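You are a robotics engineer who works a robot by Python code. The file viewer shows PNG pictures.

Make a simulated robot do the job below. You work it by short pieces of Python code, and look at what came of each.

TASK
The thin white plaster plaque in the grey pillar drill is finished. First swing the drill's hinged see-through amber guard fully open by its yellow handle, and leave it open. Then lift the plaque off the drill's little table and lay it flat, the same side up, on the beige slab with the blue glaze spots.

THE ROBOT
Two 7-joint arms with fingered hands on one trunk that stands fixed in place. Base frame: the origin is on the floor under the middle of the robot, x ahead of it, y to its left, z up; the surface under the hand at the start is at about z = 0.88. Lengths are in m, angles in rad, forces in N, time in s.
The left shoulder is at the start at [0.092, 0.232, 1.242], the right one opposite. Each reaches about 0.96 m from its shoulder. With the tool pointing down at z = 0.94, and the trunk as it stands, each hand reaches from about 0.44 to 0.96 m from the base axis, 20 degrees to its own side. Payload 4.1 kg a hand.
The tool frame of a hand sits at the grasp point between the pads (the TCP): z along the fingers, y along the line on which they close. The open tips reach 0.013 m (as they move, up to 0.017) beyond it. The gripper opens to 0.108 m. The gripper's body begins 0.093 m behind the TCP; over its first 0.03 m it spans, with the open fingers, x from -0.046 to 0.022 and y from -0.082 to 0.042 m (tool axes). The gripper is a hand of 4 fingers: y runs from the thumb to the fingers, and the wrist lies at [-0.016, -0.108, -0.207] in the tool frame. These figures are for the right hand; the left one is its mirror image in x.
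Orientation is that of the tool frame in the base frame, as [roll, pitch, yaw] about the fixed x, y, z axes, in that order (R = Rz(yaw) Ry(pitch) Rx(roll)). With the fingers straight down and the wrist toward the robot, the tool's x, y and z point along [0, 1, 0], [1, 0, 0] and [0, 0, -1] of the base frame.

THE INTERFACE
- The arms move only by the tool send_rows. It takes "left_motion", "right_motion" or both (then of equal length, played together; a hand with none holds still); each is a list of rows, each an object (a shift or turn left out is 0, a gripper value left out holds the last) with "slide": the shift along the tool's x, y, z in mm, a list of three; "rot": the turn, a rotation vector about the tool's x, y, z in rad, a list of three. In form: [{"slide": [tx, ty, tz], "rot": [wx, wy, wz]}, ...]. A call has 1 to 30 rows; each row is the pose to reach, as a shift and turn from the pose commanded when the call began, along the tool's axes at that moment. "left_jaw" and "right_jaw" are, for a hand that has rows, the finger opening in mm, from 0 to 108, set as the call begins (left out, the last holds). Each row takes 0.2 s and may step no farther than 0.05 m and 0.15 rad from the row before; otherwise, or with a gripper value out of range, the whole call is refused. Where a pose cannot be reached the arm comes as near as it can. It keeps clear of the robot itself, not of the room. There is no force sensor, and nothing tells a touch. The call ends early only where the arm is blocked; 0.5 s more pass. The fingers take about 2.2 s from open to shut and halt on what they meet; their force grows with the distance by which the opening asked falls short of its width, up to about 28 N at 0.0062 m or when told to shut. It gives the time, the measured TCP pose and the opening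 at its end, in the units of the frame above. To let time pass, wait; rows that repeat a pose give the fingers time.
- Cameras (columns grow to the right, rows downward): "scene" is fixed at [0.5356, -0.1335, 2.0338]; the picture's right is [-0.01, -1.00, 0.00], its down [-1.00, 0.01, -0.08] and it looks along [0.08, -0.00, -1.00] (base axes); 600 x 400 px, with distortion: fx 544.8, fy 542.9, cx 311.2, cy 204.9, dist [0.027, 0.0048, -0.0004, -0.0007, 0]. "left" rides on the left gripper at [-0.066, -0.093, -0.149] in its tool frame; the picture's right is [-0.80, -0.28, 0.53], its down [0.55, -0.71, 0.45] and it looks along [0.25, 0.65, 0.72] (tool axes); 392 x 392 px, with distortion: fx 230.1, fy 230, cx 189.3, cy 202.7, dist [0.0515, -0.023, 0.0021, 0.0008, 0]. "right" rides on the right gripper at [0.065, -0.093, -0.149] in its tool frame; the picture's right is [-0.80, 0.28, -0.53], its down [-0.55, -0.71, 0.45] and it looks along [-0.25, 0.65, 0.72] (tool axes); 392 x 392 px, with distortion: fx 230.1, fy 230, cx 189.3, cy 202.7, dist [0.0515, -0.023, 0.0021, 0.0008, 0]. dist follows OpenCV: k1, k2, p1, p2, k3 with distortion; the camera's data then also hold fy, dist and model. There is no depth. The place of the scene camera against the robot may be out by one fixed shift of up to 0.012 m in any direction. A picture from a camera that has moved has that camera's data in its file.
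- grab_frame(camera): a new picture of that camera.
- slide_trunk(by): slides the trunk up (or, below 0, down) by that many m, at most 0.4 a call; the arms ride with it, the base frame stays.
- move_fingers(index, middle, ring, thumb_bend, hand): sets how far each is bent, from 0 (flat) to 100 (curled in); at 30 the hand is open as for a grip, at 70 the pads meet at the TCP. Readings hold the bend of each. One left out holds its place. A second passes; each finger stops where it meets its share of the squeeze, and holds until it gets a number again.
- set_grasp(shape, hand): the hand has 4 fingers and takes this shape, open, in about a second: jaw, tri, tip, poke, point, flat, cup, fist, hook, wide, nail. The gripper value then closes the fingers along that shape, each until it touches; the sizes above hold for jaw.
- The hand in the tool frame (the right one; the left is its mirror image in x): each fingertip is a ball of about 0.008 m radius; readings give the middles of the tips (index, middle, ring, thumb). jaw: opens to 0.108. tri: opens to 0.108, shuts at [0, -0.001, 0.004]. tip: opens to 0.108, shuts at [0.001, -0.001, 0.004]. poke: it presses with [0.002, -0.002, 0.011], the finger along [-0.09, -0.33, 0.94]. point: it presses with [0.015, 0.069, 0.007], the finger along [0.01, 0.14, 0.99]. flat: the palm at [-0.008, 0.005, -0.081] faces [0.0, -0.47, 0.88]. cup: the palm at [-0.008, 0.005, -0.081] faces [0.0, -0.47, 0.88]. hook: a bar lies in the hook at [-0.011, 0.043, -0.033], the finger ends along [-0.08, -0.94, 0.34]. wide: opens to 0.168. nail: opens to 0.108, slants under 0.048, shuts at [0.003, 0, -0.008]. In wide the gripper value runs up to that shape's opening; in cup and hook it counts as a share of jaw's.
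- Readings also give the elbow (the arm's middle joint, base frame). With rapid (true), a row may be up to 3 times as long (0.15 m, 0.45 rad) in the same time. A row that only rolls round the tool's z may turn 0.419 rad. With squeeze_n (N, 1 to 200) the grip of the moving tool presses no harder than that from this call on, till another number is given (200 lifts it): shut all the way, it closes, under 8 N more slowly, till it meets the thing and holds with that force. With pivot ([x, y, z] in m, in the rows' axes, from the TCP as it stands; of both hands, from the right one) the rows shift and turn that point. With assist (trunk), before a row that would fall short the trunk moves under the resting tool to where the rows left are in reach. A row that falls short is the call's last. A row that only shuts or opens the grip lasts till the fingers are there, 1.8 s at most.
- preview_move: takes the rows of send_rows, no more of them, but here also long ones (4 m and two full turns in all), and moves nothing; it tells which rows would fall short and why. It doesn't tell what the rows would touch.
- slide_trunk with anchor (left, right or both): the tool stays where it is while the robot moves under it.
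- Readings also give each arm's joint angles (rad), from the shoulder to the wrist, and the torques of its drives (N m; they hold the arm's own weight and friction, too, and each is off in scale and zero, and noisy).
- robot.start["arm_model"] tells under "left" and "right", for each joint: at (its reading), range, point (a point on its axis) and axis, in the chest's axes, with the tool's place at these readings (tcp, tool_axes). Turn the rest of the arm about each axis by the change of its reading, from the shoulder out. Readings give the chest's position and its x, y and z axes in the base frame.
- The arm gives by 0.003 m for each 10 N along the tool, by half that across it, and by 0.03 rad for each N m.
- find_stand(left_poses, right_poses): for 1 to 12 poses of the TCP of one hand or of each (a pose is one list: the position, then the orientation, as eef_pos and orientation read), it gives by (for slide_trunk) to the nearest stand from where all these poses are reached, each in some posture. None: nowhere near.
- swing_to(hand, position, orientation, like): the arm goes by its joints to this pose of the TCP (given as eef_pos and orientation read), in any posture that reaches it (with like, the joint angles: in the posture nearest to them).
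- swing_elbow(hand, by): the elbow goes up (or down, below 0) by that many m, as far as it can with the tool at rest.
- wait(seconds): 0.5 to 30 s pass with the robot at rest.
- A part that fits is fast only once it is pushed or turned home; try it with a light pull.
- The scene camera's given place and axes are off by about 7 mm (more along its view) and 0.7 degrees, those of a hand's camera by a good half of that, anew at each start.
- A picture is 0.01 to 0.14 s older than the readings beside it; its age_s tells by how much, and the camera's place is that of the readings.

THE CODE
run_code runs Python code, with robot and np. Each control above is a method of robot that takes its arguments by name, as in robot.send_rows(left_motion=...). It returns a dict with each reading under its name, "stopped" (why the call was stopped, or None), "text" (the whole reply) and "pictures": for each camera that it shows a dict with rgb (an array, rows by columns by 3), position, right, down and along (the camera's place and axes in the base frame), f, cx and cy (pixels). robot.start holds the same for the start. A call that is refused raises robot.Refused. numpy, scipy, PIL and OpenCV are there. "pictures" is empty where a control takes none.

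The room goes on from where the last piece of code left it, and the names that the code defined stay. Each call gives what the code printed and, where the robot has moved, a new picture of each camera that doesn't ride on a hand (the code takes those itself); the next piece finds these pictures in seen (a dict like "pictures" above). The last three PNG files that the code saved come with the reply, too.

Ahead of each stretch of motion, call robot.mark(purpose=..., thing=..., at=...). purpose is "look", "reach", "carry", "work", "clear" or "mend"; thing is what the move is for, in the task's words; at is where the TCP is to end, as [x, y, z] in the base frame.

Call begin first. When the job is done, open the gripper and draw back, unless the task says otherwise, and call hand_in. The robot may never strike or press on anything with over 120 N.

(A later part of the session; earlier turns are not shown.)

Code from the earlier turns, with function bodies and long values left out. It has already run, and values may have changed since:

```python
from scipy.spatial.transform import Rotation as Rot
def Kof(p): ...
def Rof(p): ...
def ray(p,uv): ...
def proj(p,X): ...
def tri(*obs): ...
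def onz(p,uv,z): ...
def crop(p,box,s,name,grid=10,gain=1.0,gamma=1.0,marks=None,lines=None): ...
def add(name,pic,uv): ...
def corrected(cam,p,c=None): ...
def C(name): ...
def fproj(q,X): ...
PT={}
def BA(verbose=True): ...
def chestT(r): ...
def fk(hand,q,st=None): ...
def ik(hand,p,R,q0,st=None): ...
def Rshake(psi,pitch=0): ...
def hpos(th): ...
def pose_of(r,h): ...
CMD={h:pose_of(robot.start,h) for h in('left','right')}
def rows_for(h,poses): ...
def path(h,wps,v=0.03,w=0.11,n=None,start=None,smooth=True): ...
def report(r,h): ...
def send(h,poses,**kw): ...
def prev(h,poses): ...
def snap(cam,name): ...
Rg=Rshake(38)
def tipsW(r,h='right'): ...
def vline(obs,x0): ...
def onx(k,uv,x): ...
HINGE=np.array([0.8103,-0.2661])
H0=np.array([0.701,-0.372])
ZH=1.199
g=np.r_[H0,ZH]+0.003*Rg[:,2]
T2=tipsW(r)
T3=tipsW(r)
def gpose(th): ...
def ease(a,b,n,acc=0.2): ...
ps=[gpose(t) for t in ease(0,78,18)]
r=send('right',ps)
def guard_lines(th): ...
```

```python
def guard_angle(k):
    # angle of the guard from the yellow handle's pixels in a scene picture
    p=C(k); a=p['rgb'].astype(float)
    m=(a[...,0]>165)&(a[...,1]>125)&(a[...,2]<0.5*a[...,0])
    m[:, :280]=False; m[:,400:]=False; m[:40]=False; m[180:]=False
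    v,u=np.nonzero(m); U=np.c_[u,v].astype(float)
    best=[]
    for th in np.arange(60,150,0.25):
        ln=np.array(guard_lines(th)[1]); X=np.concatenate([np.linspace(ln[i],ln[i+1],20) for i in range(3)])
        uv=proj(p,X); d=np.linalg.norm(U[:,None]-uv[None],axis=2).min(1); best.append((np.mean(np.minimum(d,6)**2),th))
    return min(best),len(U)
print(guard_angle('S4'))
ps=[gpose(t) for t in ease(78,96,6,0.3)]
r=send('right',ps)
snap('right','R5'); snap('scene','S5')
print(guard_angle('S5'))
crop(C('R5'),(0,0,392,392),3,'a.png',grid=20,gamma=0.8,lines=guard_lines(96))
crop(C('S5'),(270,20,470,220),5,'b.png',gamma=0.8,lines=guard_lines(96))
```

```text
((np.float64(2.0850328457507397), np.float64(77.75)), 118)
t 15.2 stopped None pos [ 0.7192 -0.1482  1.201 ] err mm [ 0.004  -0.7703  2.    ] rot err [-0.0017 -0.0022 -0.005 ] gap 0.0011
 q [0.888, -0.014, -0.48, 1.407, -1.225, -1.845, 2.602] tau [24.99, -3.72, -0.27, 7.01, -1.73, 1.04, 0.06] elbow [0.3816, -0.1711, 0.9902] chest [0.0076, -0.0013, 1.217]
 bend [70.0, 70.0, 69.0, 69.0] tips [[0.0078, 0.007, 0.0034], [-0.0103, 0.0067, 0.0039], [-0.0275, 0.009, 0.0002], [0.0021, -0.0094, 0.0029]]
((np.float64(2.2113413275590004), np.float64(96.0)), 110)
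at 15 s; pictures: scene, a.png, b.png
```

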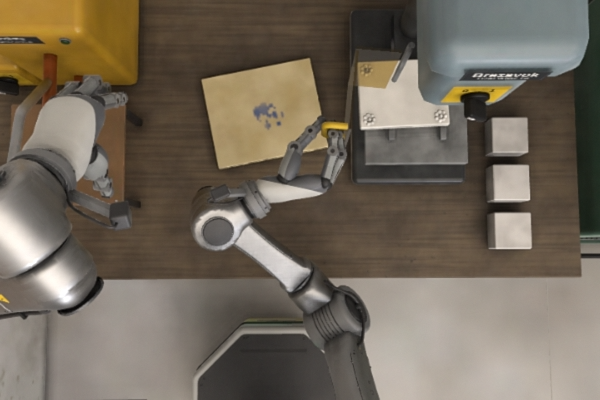

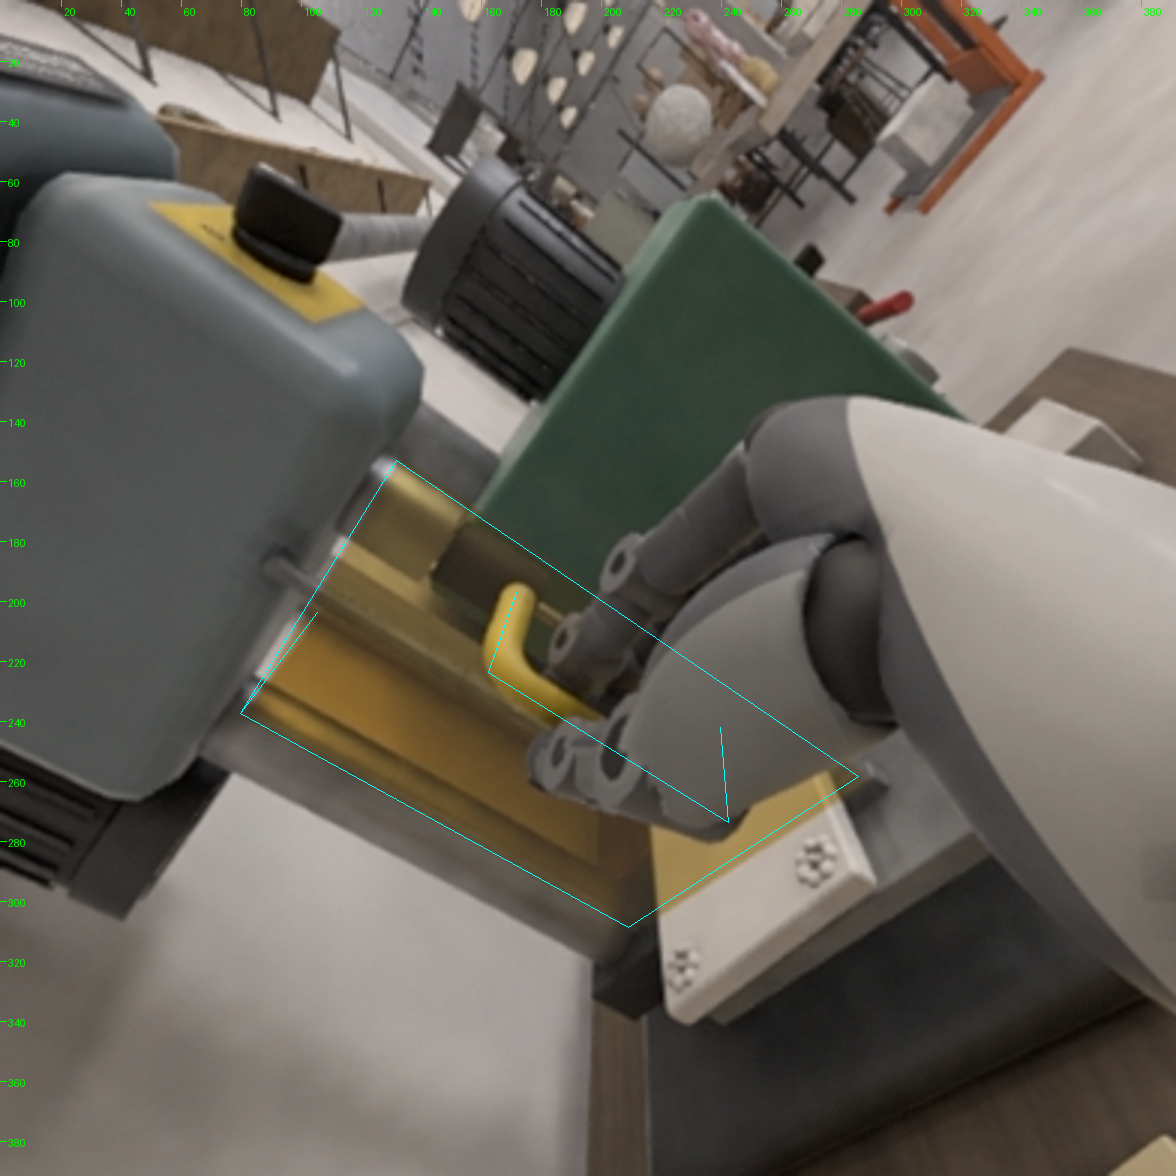

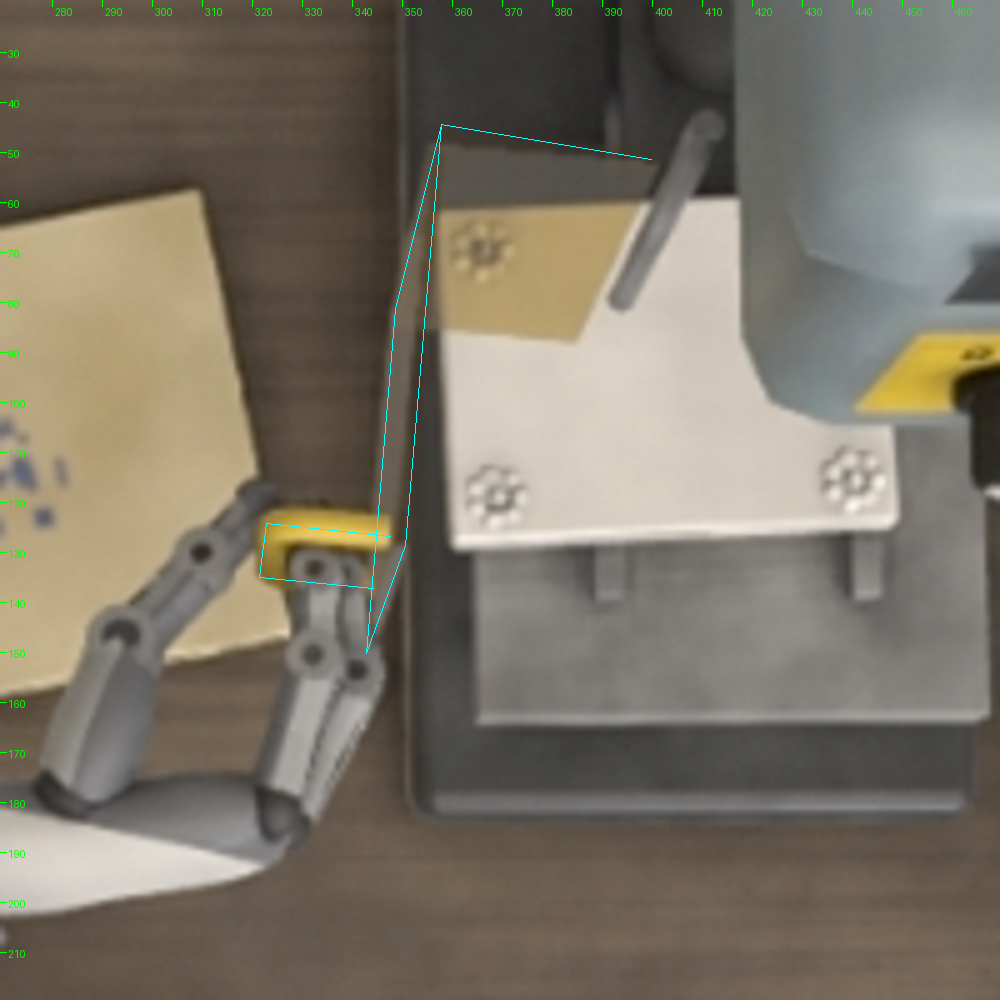

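```python
def gpose(th):
    psi=38-0.62*th if th<=96 else 38-0.62*96-0.85*(th-96)
    R=Rshake(psi)
    return np.r_[hpos(th),ZH]+0.003*R[:,2],R
prev('right',[gpose(t) for t in np.arange(99,135,3)])
```

```text
right hand would fall short: row 9, 10, 11, 12 (row 9: joint 7 at its end (1 is at the shoulder); short by 0.008 m and 0.035 rad; no clear posture reaches the last pose from here; it does with the tool turned by [0.0, 0.0, 0.524] rad about the base axes; with assist the robot looks for a place from which the rows are in reach)
right fingertips at the last pose, as now bent (base frame): [[0.803, -0.122, 1.208], [0.803, -0.122, 1.19], [0.799, -0.121, 1.172], [0.815, -0.112, 1.201]]
at 15 s; pictures: scene
```

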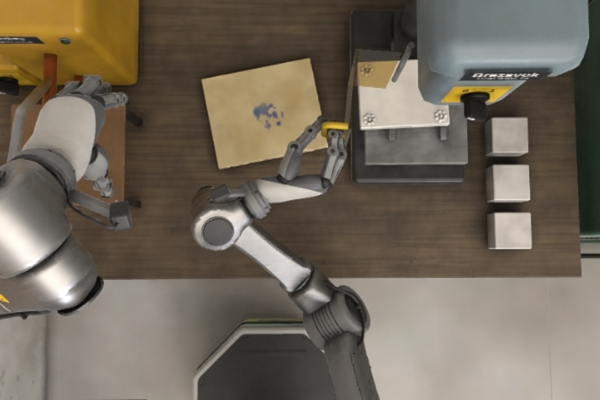

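```python
TH=96
for th in (103,110,116):
    r=send('right',[gpose(t) for t in ease(TH,th,3,0.3)]); TH=th
    snap('scene','S6'); ga=guard_angle('S6'); print(th,ga)
    if ga[0][1]<th-1.5: break
snap('right','R6')
crop(C('R6'),(0,0,392,392),3,'a.png',grid=20,gamma=0.8,lines=guard_lines(TH))
crop(C('S6'),(270,20,470,220),5,'b.png',gamma=0.8,lines=guard_lines(TH))
```

```text
t 16.4 stopped None pos [ 0.7323 -0.1405  1.2012] err mm [-2.0631 -3.3371  2.2   ] rot err [-0.0012 -0.0036 -0.0082] gap 0.0005
 q [0.983, -0.026, -0.503, 1.223, -1.197, -1.943, 2.7] tau [28.02, -5.99, -1.34, 6.49, -1.21, 2.05, -0.08] elbow [0.3997, -0.1589, 1.0227] chest [0.0068, -0.0013, 1.2193]
 bend [68.0, 70.0, 68.0, 71.0] tips [[0.0082, 0.0093, 0.0046], [-0.0103, 0.0067, 0.0039], [-0.0267, 0.0102, 0.0017], [0.0015, -0.006, 0.0021]]
103 ((np.float64(2.17278959442004), np.float64(100.5)), 114)
at 16 s; pictures: scene, a.png, b.png
```

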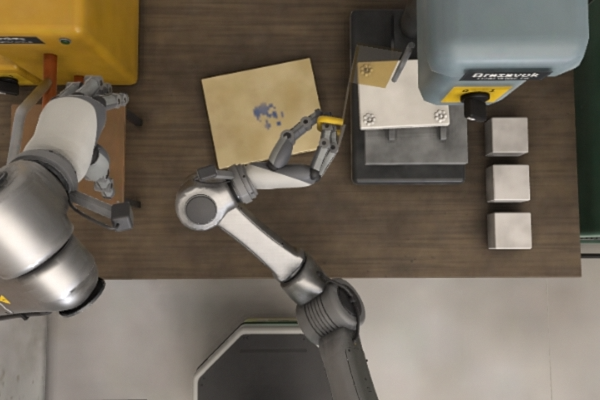

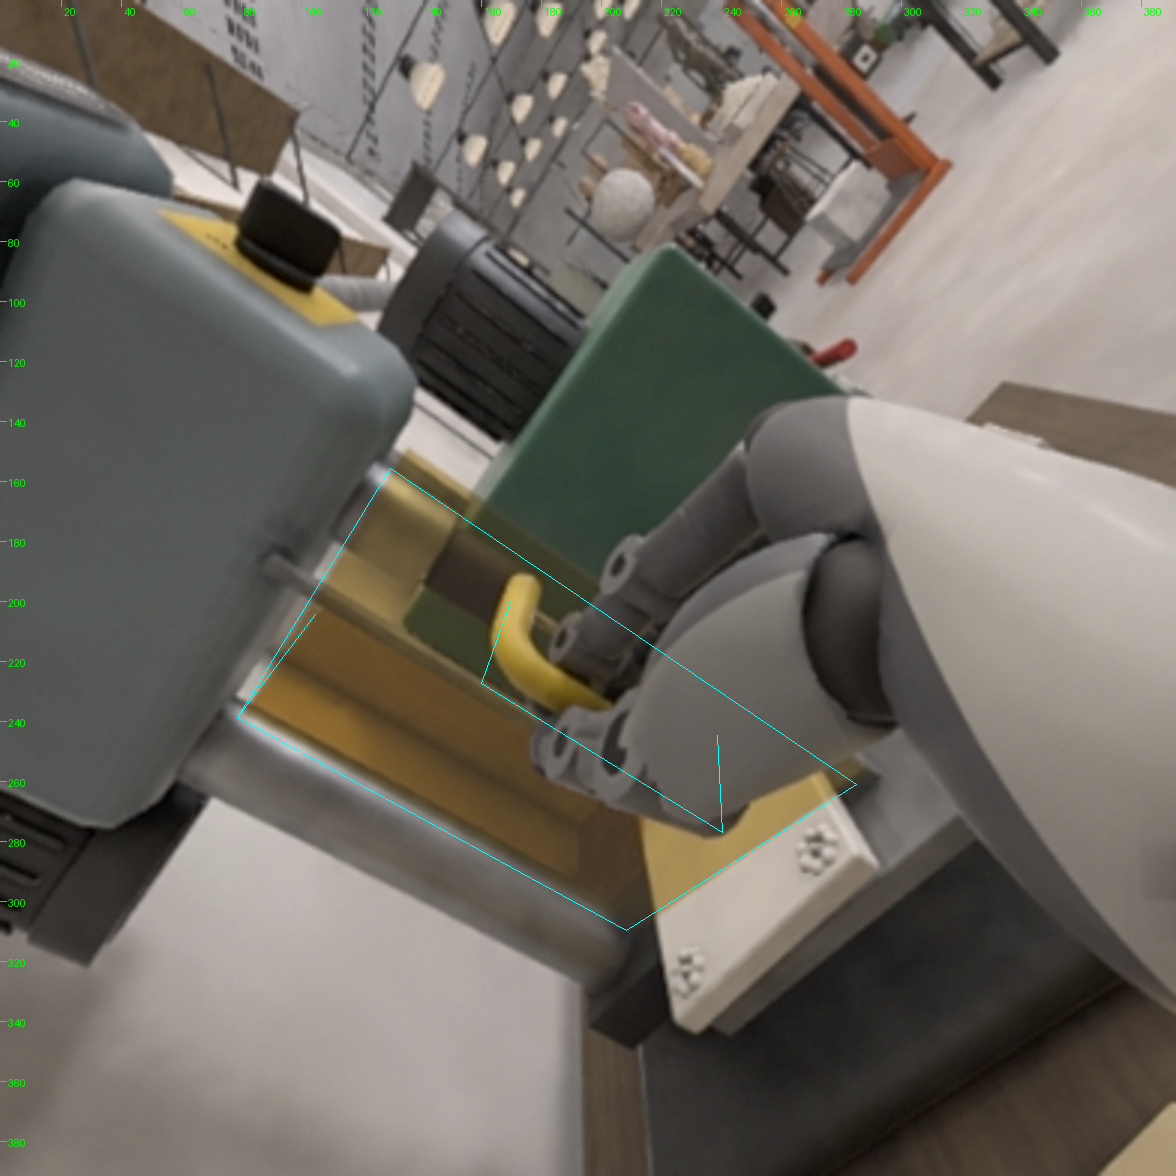

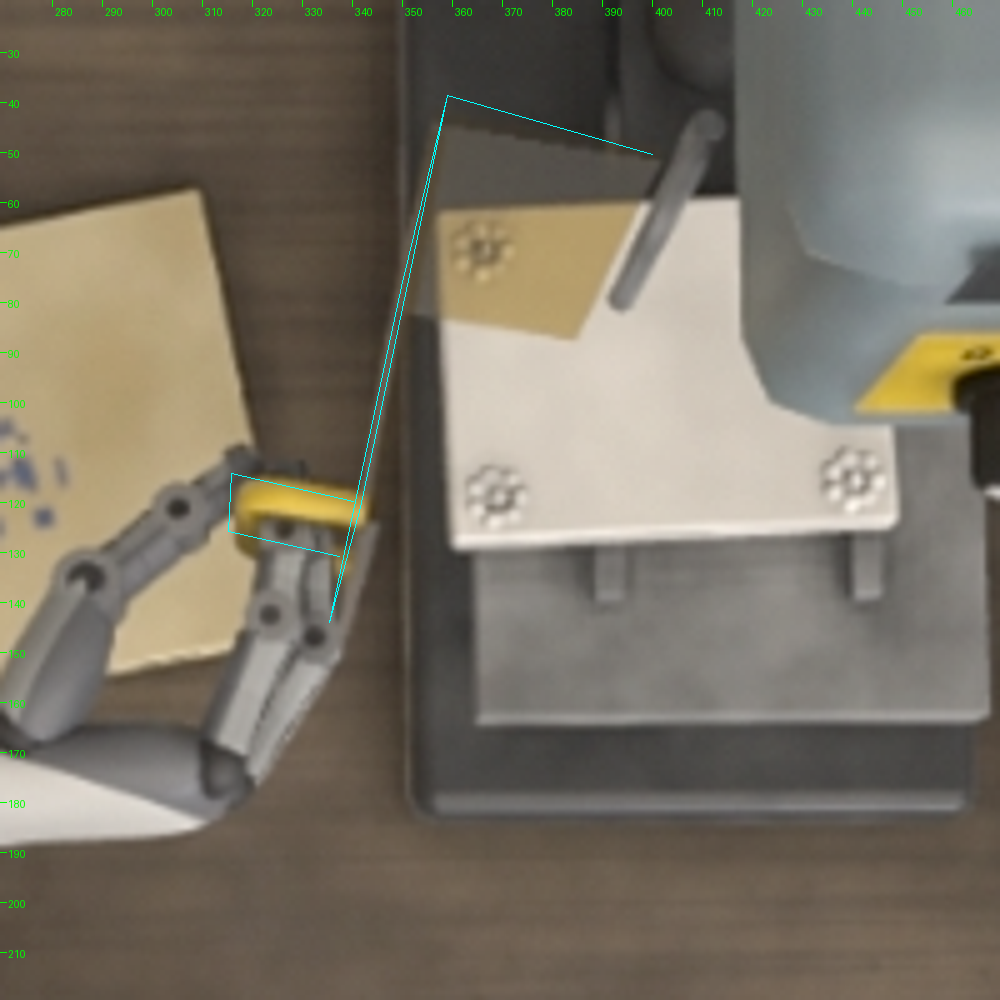

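```python
r=send('right',[gpose(104.2),gpose(105.2)]); TH=105.2
snap('scene','S7'); print(guard_angle('S7'))
snap('right','R7')
crop(C('R7'),(100,130,330,340),4,'a.png',grid=20,gamma=0.8,lines=guard_lines(100.5))
crop(C('S7'),(290,30,420,170),7,'b.png',gamma=0.8,lines=guard_lines(100.5))
```

```text
t 17.3 stopped None pos [ 0.7371 -0.1381  1.2006] err mm [-2.2772 -3.7722  1.6   ] rot err [ 0.0008 -0.0057 -0.0033] gap 0.0016
 q [1.016, -0.021, -0.52, 1.171, -1.168, -1.976, 2.731] tau [28.65, -7.43, -2.68, 6.35, -0.78, 3.06, -0.2] elbow [0.4063, -0.1562, 1.0317] chest [0.0059, -0.0017, 1.2184]
 bend [67.0, 70.0, 68.0, 73.0] tips [[0.0086, 0.0101, 0.0043], [-0.0097, 0.0061, 0.0042], [-0.0267, 0.0102, 0.0017], [0.0017, -0.0023, 0.0008]]
((np.float64(2.17278959442004), np.float64(100.5)), 114)
at 17 s; pictures: scene, a.png, b.png
```

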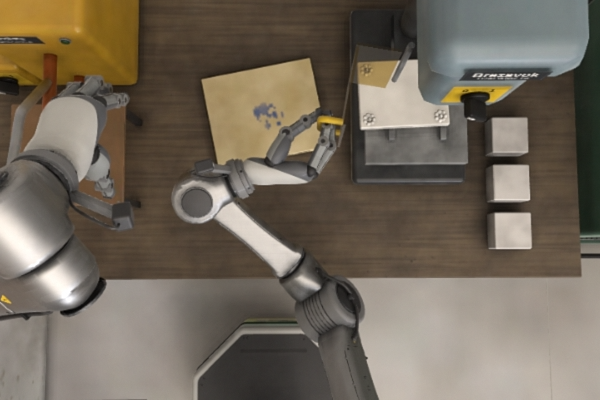

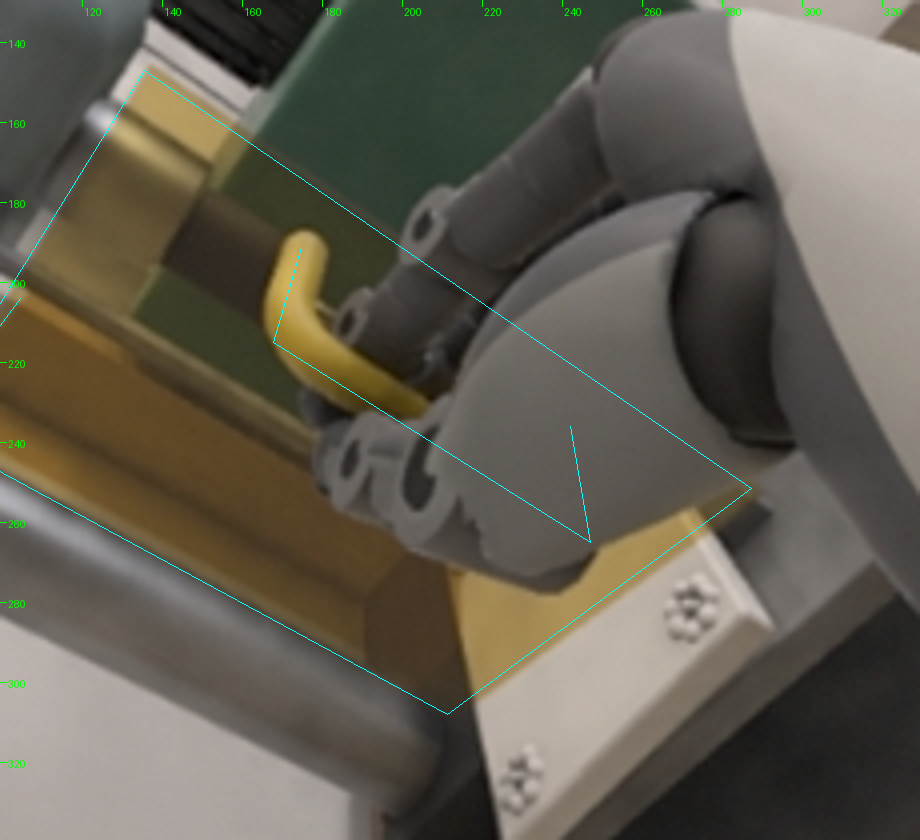

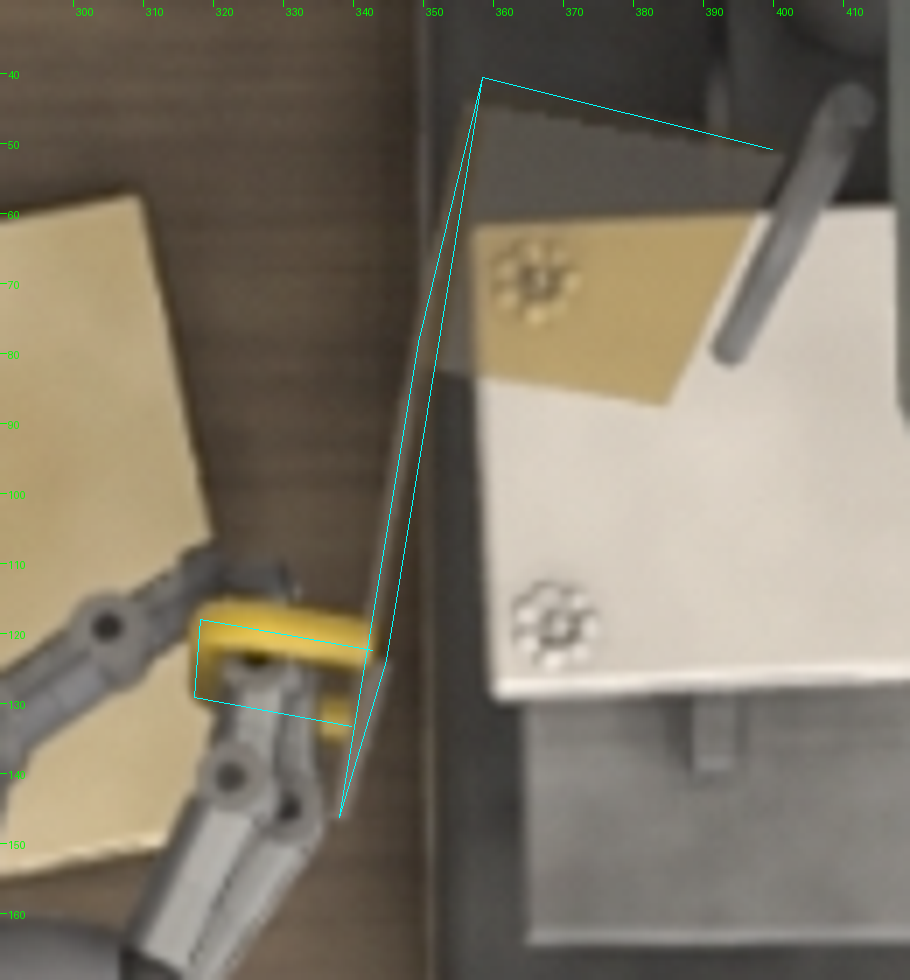

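```python
def toolxy(k,uv,z,p,R):
    X=onz(C(k),uv,z); return R.T@(X-p)
p5=np.array([0.7192,-0.1482,1.201]); R5=gpose(96)[1]
for n,uv,z in [('iDIP',(332.5,133),1.219),('iPIP',(332,150.5),1.219),('mDIP',(339,133),1.20),('mPIP',(341,153.3),1.20),('tIP',(309.5,130),1.212),('tMP',(293.5,146),1.212),('iMCP',(325,186),1.215),('bar',(323,127.5),1.2)]:
    print(n,toolxy('S5',uv,z,p5,R5))
p2=np.array([0.7016,-0.3688,1.2008])
for n,uv,z in [('iDIP',(490.3,124.3),1.219),('iPIP',(505,135.5),1.219),('mPIP',(505.5,132.5),1.20),('tIP',(454.8,158.3),1.212),('tMP',(467,177.5),1.212)]:
    print(n,toolxy('S2',uv,z,p2,Rg))
pc,Rc_=CMD['right']
GL=guard_lines(100.5)
print('bar',Rc_.T@(np.r_[hpos(100.5),1.2]-pc),'edge',Rc_.T@(GL[0][1]-pc),'corner',Rc_.T@(GL[0][0]-pc))
print('seen bar', toolxy('S7',(319,123),1.205,pc,Rc_),'seen edge',toolxy('S7',(345.5,124),1.279,pc,Rc_),toolxy('S7',(338.5,146),1.10,pc,Rc_))
```

```text
iDIP [ 0.018   0.0176 -0.0081]
iPIP [ 0.018   0.0267 -0.0337]
mDIP [-0.001   0.0264 -0.0004]
mPIP [-0.001   0.041  -0.0293]
tIP [ 0.011  -0.0175 -0.0153]
tMP [ 0.011  -0.0313 -0.0477]
iMCP [ 0.014   0.0366 -0.0881]
bar [-0.001  -0.0001 -0.0015]
iDIP [ 0.0182  0.0375 -0.0081]
iPIP [ 0.0182  0.0441 -0.0354]
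mPIP [-0.0008  0.0555 -0.0335]
tIP [ 0.0112 -0.0362 -0.0158]
tMP [ 0.0112 -0.0403 -0.0505]
bar [ 0.001   0.0109 -0.0091] edge [ 0.08    0.0529 -0.0085] corner [0.08   0.0113 0.1072]
seen bar [ 0.006   0.0136 -0.0101] seen edge [ 0.08    0.0541 -0.0081] [-0.099   0.0534 -0.0076]
at 17 s; pictures: none, as the robot has not moved
```

```python
crop(C('S4'),(325,130,385,190),14,'a.png',gamma=0.8,grid=5)
crop(C('S5'),(300,110,360,170),14,'b.png',gamma=0.8,grid=5)
crop(C('S7'),(295,100,355,160),14,'c.png',gamma=0.8,grid=5)
```

```text
at 17 s; pictures: a.png, b.png, c.png
```

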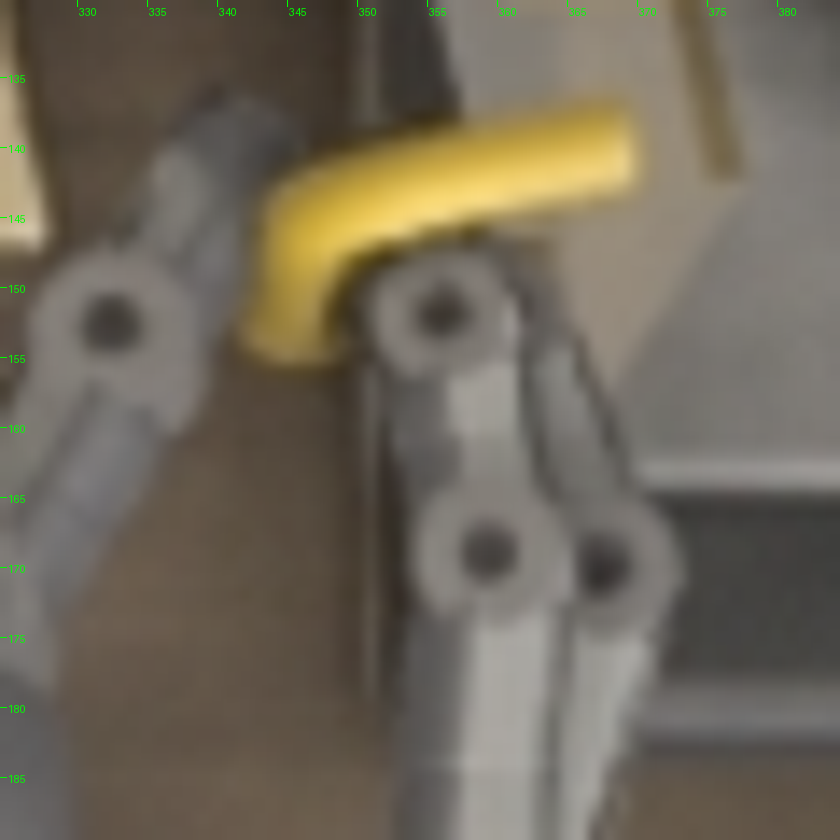

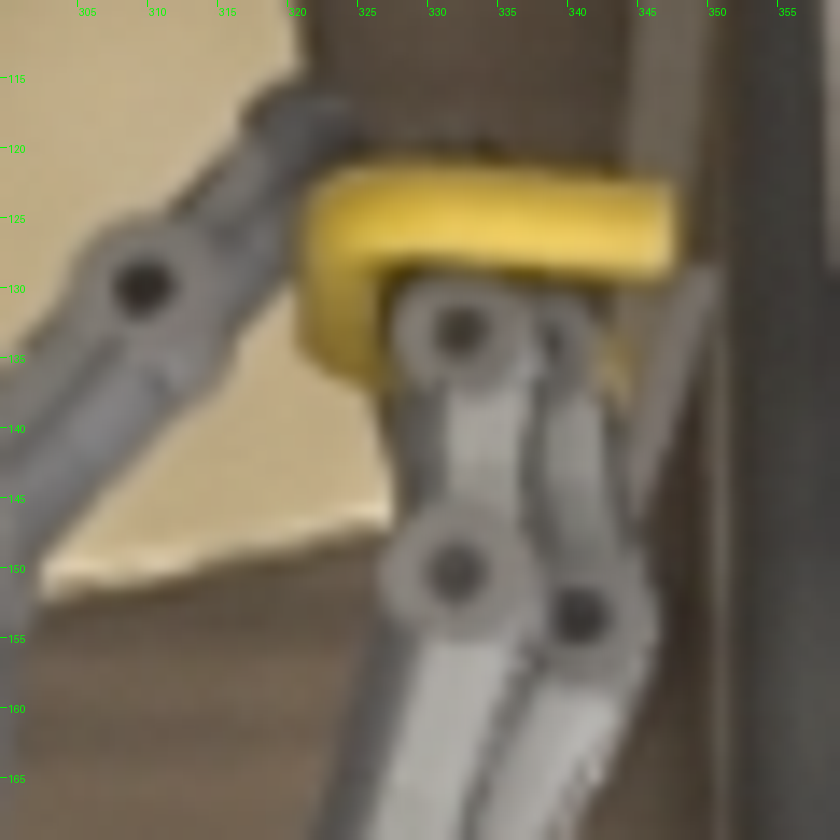

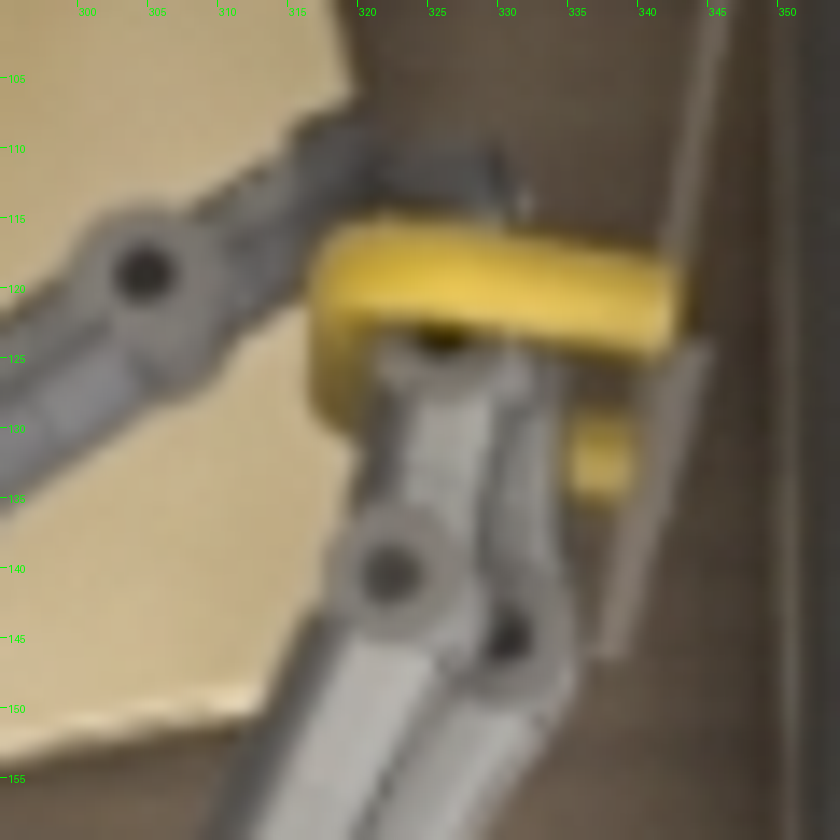

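```python
def segd(p,a,b):
    t=np.clip((p-a)@(b-a)/((b-a)@(b-a)),0,1); return np.linalg.norm(p-a-t*(b-a))
def fingers2d(g):
    A=np.array
    return [[A([.008+g/2,.0048]),A([.0176+.52*g,-.008]),A([.0267+.46*g,-.034]),A([.037,-.088])],
            [A([.007+g/2,.004]),A([.023+.49*g,-.003]),A([.041+.38*g,-.031]),A([.040,-.088])],
            [A([.009+g/2,.000]),A([.022+.5*g,-.009]),A([.035+.42*g,-.035]),A([.037,-.088])],
            [A([-.009-g/2,.003]),A([-.0175-.5*g,-.0155]),A([-.031-.24*g,-.049])]]
bar2=np.array([0.012,-0.0095]); e0=np.array([0.053,-0.008]); e1=np.array([0.0113,0.1072])
def clear(dy,dz,a,g):
    M=np.array([[np.cos(a),np.sin(a)],[-np.sin(a),np.cos(a)]])
    cb=cp=1
    for f in fingers2d(g):
        f=[M@x+[dy,dz] for x in f]
        for u,v in zip(f,f[1:]):
            cb=min(cb,segd(bar2,u,v)-0.005-0.008); cp=min(cp,segd(e0,u,v)-0.002-0.008,segd(u,e0,e1)-0.01)
    return cb,cp
for a in (0,0.1):
  for g in (0.022,0.028,0.034):
    print('a',a,'g',g)
    for dz in (0,-0.004,-0.008,-0.012,-0.016,-0.02,-0.03):
        best=max((min(clear(dy,dz,a,g)),dy) for dy in np.arange(-0.01,0.02,0.0005))
        print('  ',dz,np.round(best,4))
```

```text
a 0 g 0.022
   0 [0.0015 0.003 ]
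   -0.004 [0.0015 0.0055]
   -0.008 [0.0016 0.0075]
   -0.012 [0.0021 0.009 ]
   -0.016 [0.0037 0.011 ]
   -0.02 [0.0064 0.0125]
   -0.03 [0.0125 0.0135]
a 0 g 0.028
   0 [0.0016 0.0005]
   -0.004 [0.0016 0.0025]
   -0.008 [0.0016 0.0045]
   -0.012 [0.0021 0.006 ]
   -0.016 [0.0038 0.008 ]
   -0.02 [0.0065 0.0095]
   -0.03 [0.0142 0.013 ]
a 0 g 0.034
   0 [ 0.0018 -0.0025]
   -0.004 [ 0.0016 -0.0005]
   -0.008 [0.0016 0.0015]
   -0.012 [0.0021 0.0035]
   -0.016 [0.0038 0.005 ]
   -0.02 [0.0065 0.0065]
   -0.03 [0.0142 0.01  ]
a 0.1 g 0.022
   0 [0.0024 0.0055]
   -0.004 [0.0023 0.007 ]
   -0.008 [0.0024 0.009 ]
   -0.012 [0.0038 0.0105]
   -0.016 [0.006  0.0125]
   -0.02 [0.0071 0.012 ]
   -0.03 [0.0124 0.0115]
a 0.1 g 0.028
   0 [0.0022 0.003 ]
   -0.004 [0.0024 0.0045]
   -0.008 [0.0027 0.006 ]
   -0.012 [0.0038 0.0075]
   -0.016 [0.0063 0.0095]
   -0.02 [0.009 0.011]
   -0.03 [0.0147 0.0115]
a 0.1 g 0.034
   0 [0.0025 0.    ]
   -0.004 [0.0025 0.0015]
   -0.008 [0.0026 0.003 ]
   -0.012 [0.0041 0.005 ]
   -0.016 [0.0064 0.0065]
   -0.02 [0.0092 0.008 ]
   -0.03 [0.0162 0.01  ]
at 17 s; pictures: none, as the robot has not moved
```

```python
pc,Rc_=CMD['right']
def rel(dy,dz,a=0): return pc+Rc_@np.array([0,dy,dz]),Rc_@Rot.from_rotvec([a,0,0]).as_matrix()
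ps=[rel(0.0005,-0.002),rel(0.001,-0.003),rel(0.0015,-0.004),rel(0.003,-0.007),rel(0.005,-0.012),rel(0.0085,-0.020),rel(0.012,-0.031),rel(0.016,-0.045),rel(0.02,-0.058),rel(0.023,-0.066)]
robot.mark(purpose='clear',thing="the guard's yellow handle",at=ps[-1][0].tolist())
r=send('right',ps,right_jaw=30)
snap('scene','S8'); print(guard_angle('S8'))
snap('right','R8')
crop(C('R8'),(0,0,392,392),3,'a.png',grid=20,gamma=0.8,lines=guard_lines(100.5))
crop(C('S8'),(270,20,470,220),5,'b.png',gamma=0.8,lines=guard_lines(100.5))
```

```text
t 20.4 stopped None pos [ 0.6695 -0.1198  1.2006] err mm [-1.0734  2.2382  1.6   ] rot err [-0.0002  0.0008 -0.0005] gap 0.0314
 q [0.906, -0.079, -0.524, 1.391, -1.34, -2.019, 2.562] tau [22.25, -0.35, 2.95, 5.38, -0.79, 0.68, -0.03] elbow [0.3802, -0.1454, 0.9936] chest [0.0055, 0.0003, 1.2174]
 bend [59.0, 59.0, 59.0, 58.0] tips [[0.0091, 0.023, 0.0036], [-0.0098, 0.0232, 0.0044], [-0.0265, 0.0238, 0.0006], [-0.0007, -0.023, 0.0031]]
((np.float64(2.3770309226696025), np.float64(99.75)), 242)
at 20 s; pictures: scene, a.png, b.png
```

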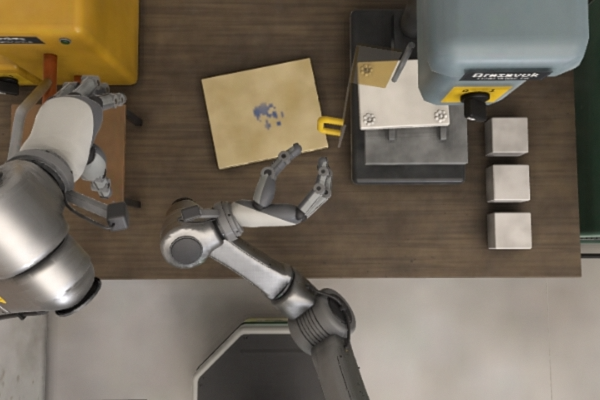

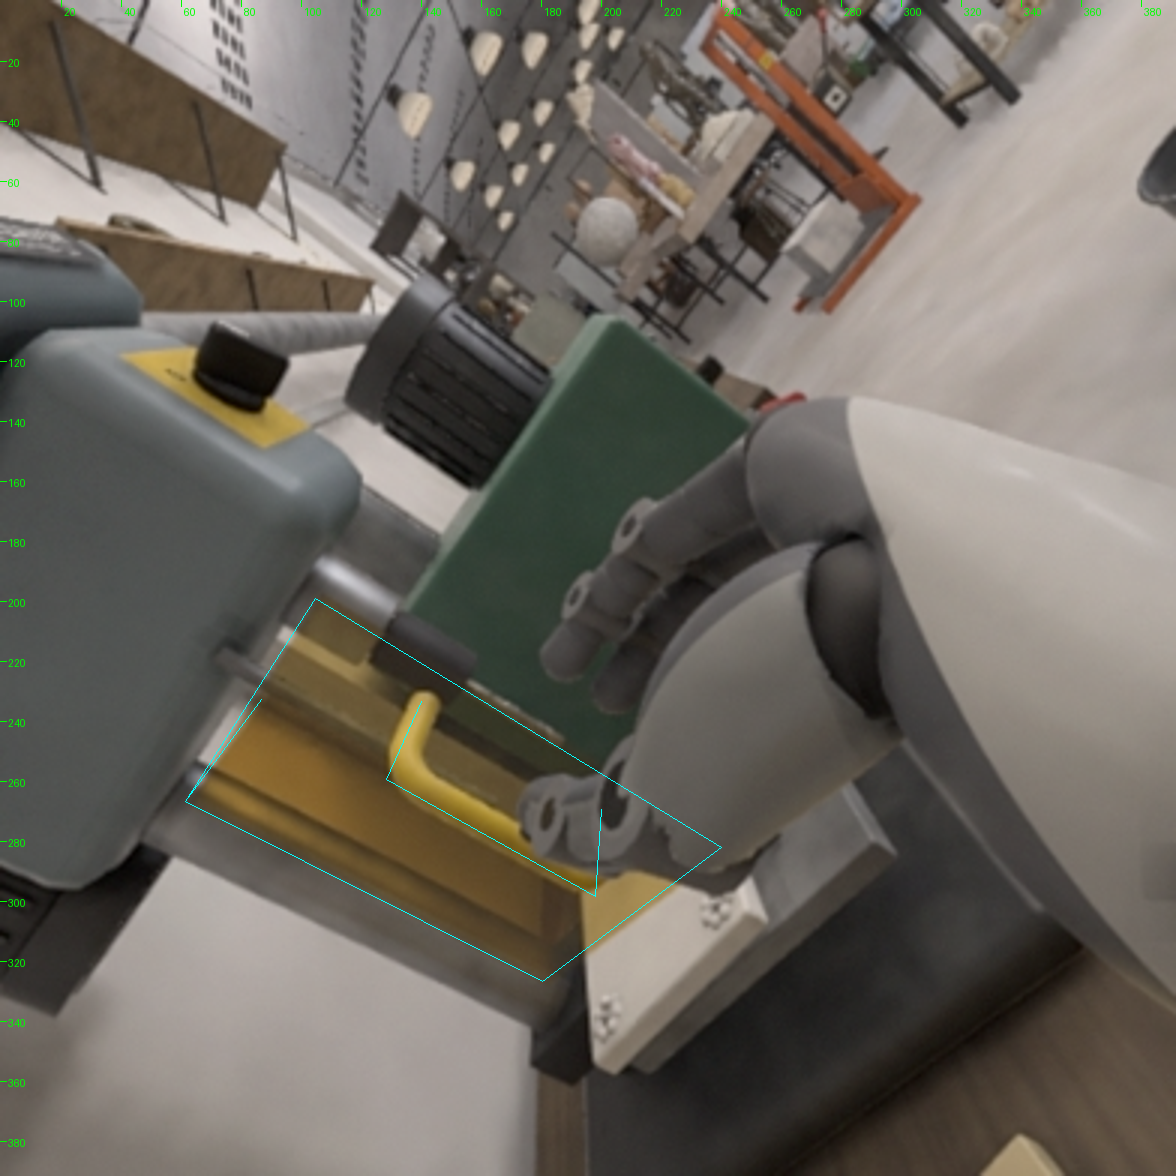

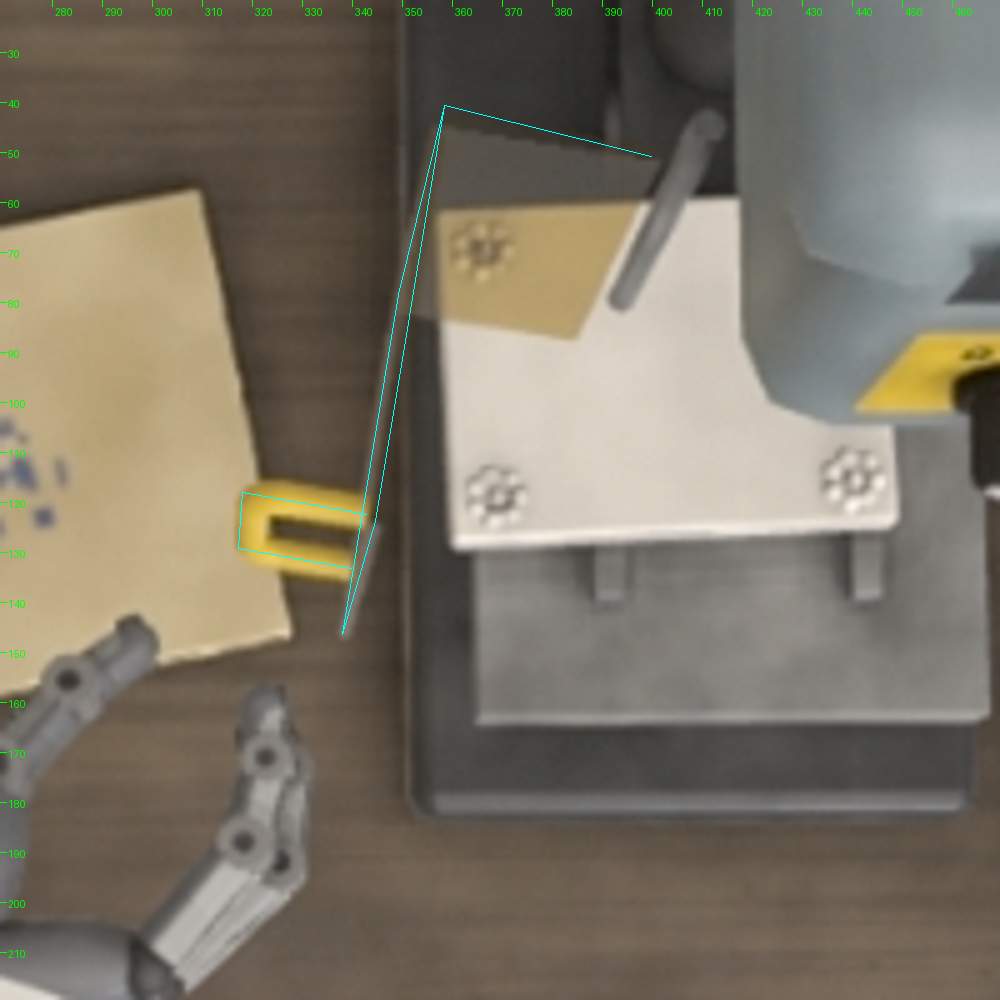

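```python
mk=[PT[k] for k in PT]
crop(C('R4'),(200,250,350,360),7,'a.png',gamma=0.7,marks=mk)
crop(C('R2'),(190,260,340,392),7,'b.png',gamma=0.7,marks=mk)
crop(C('R8'),(170,250,320,370),7,'c.png',gamma=0.7,marks=mk)
```

```text
at 20 s; pictures: a.png, b.png, c.png
```

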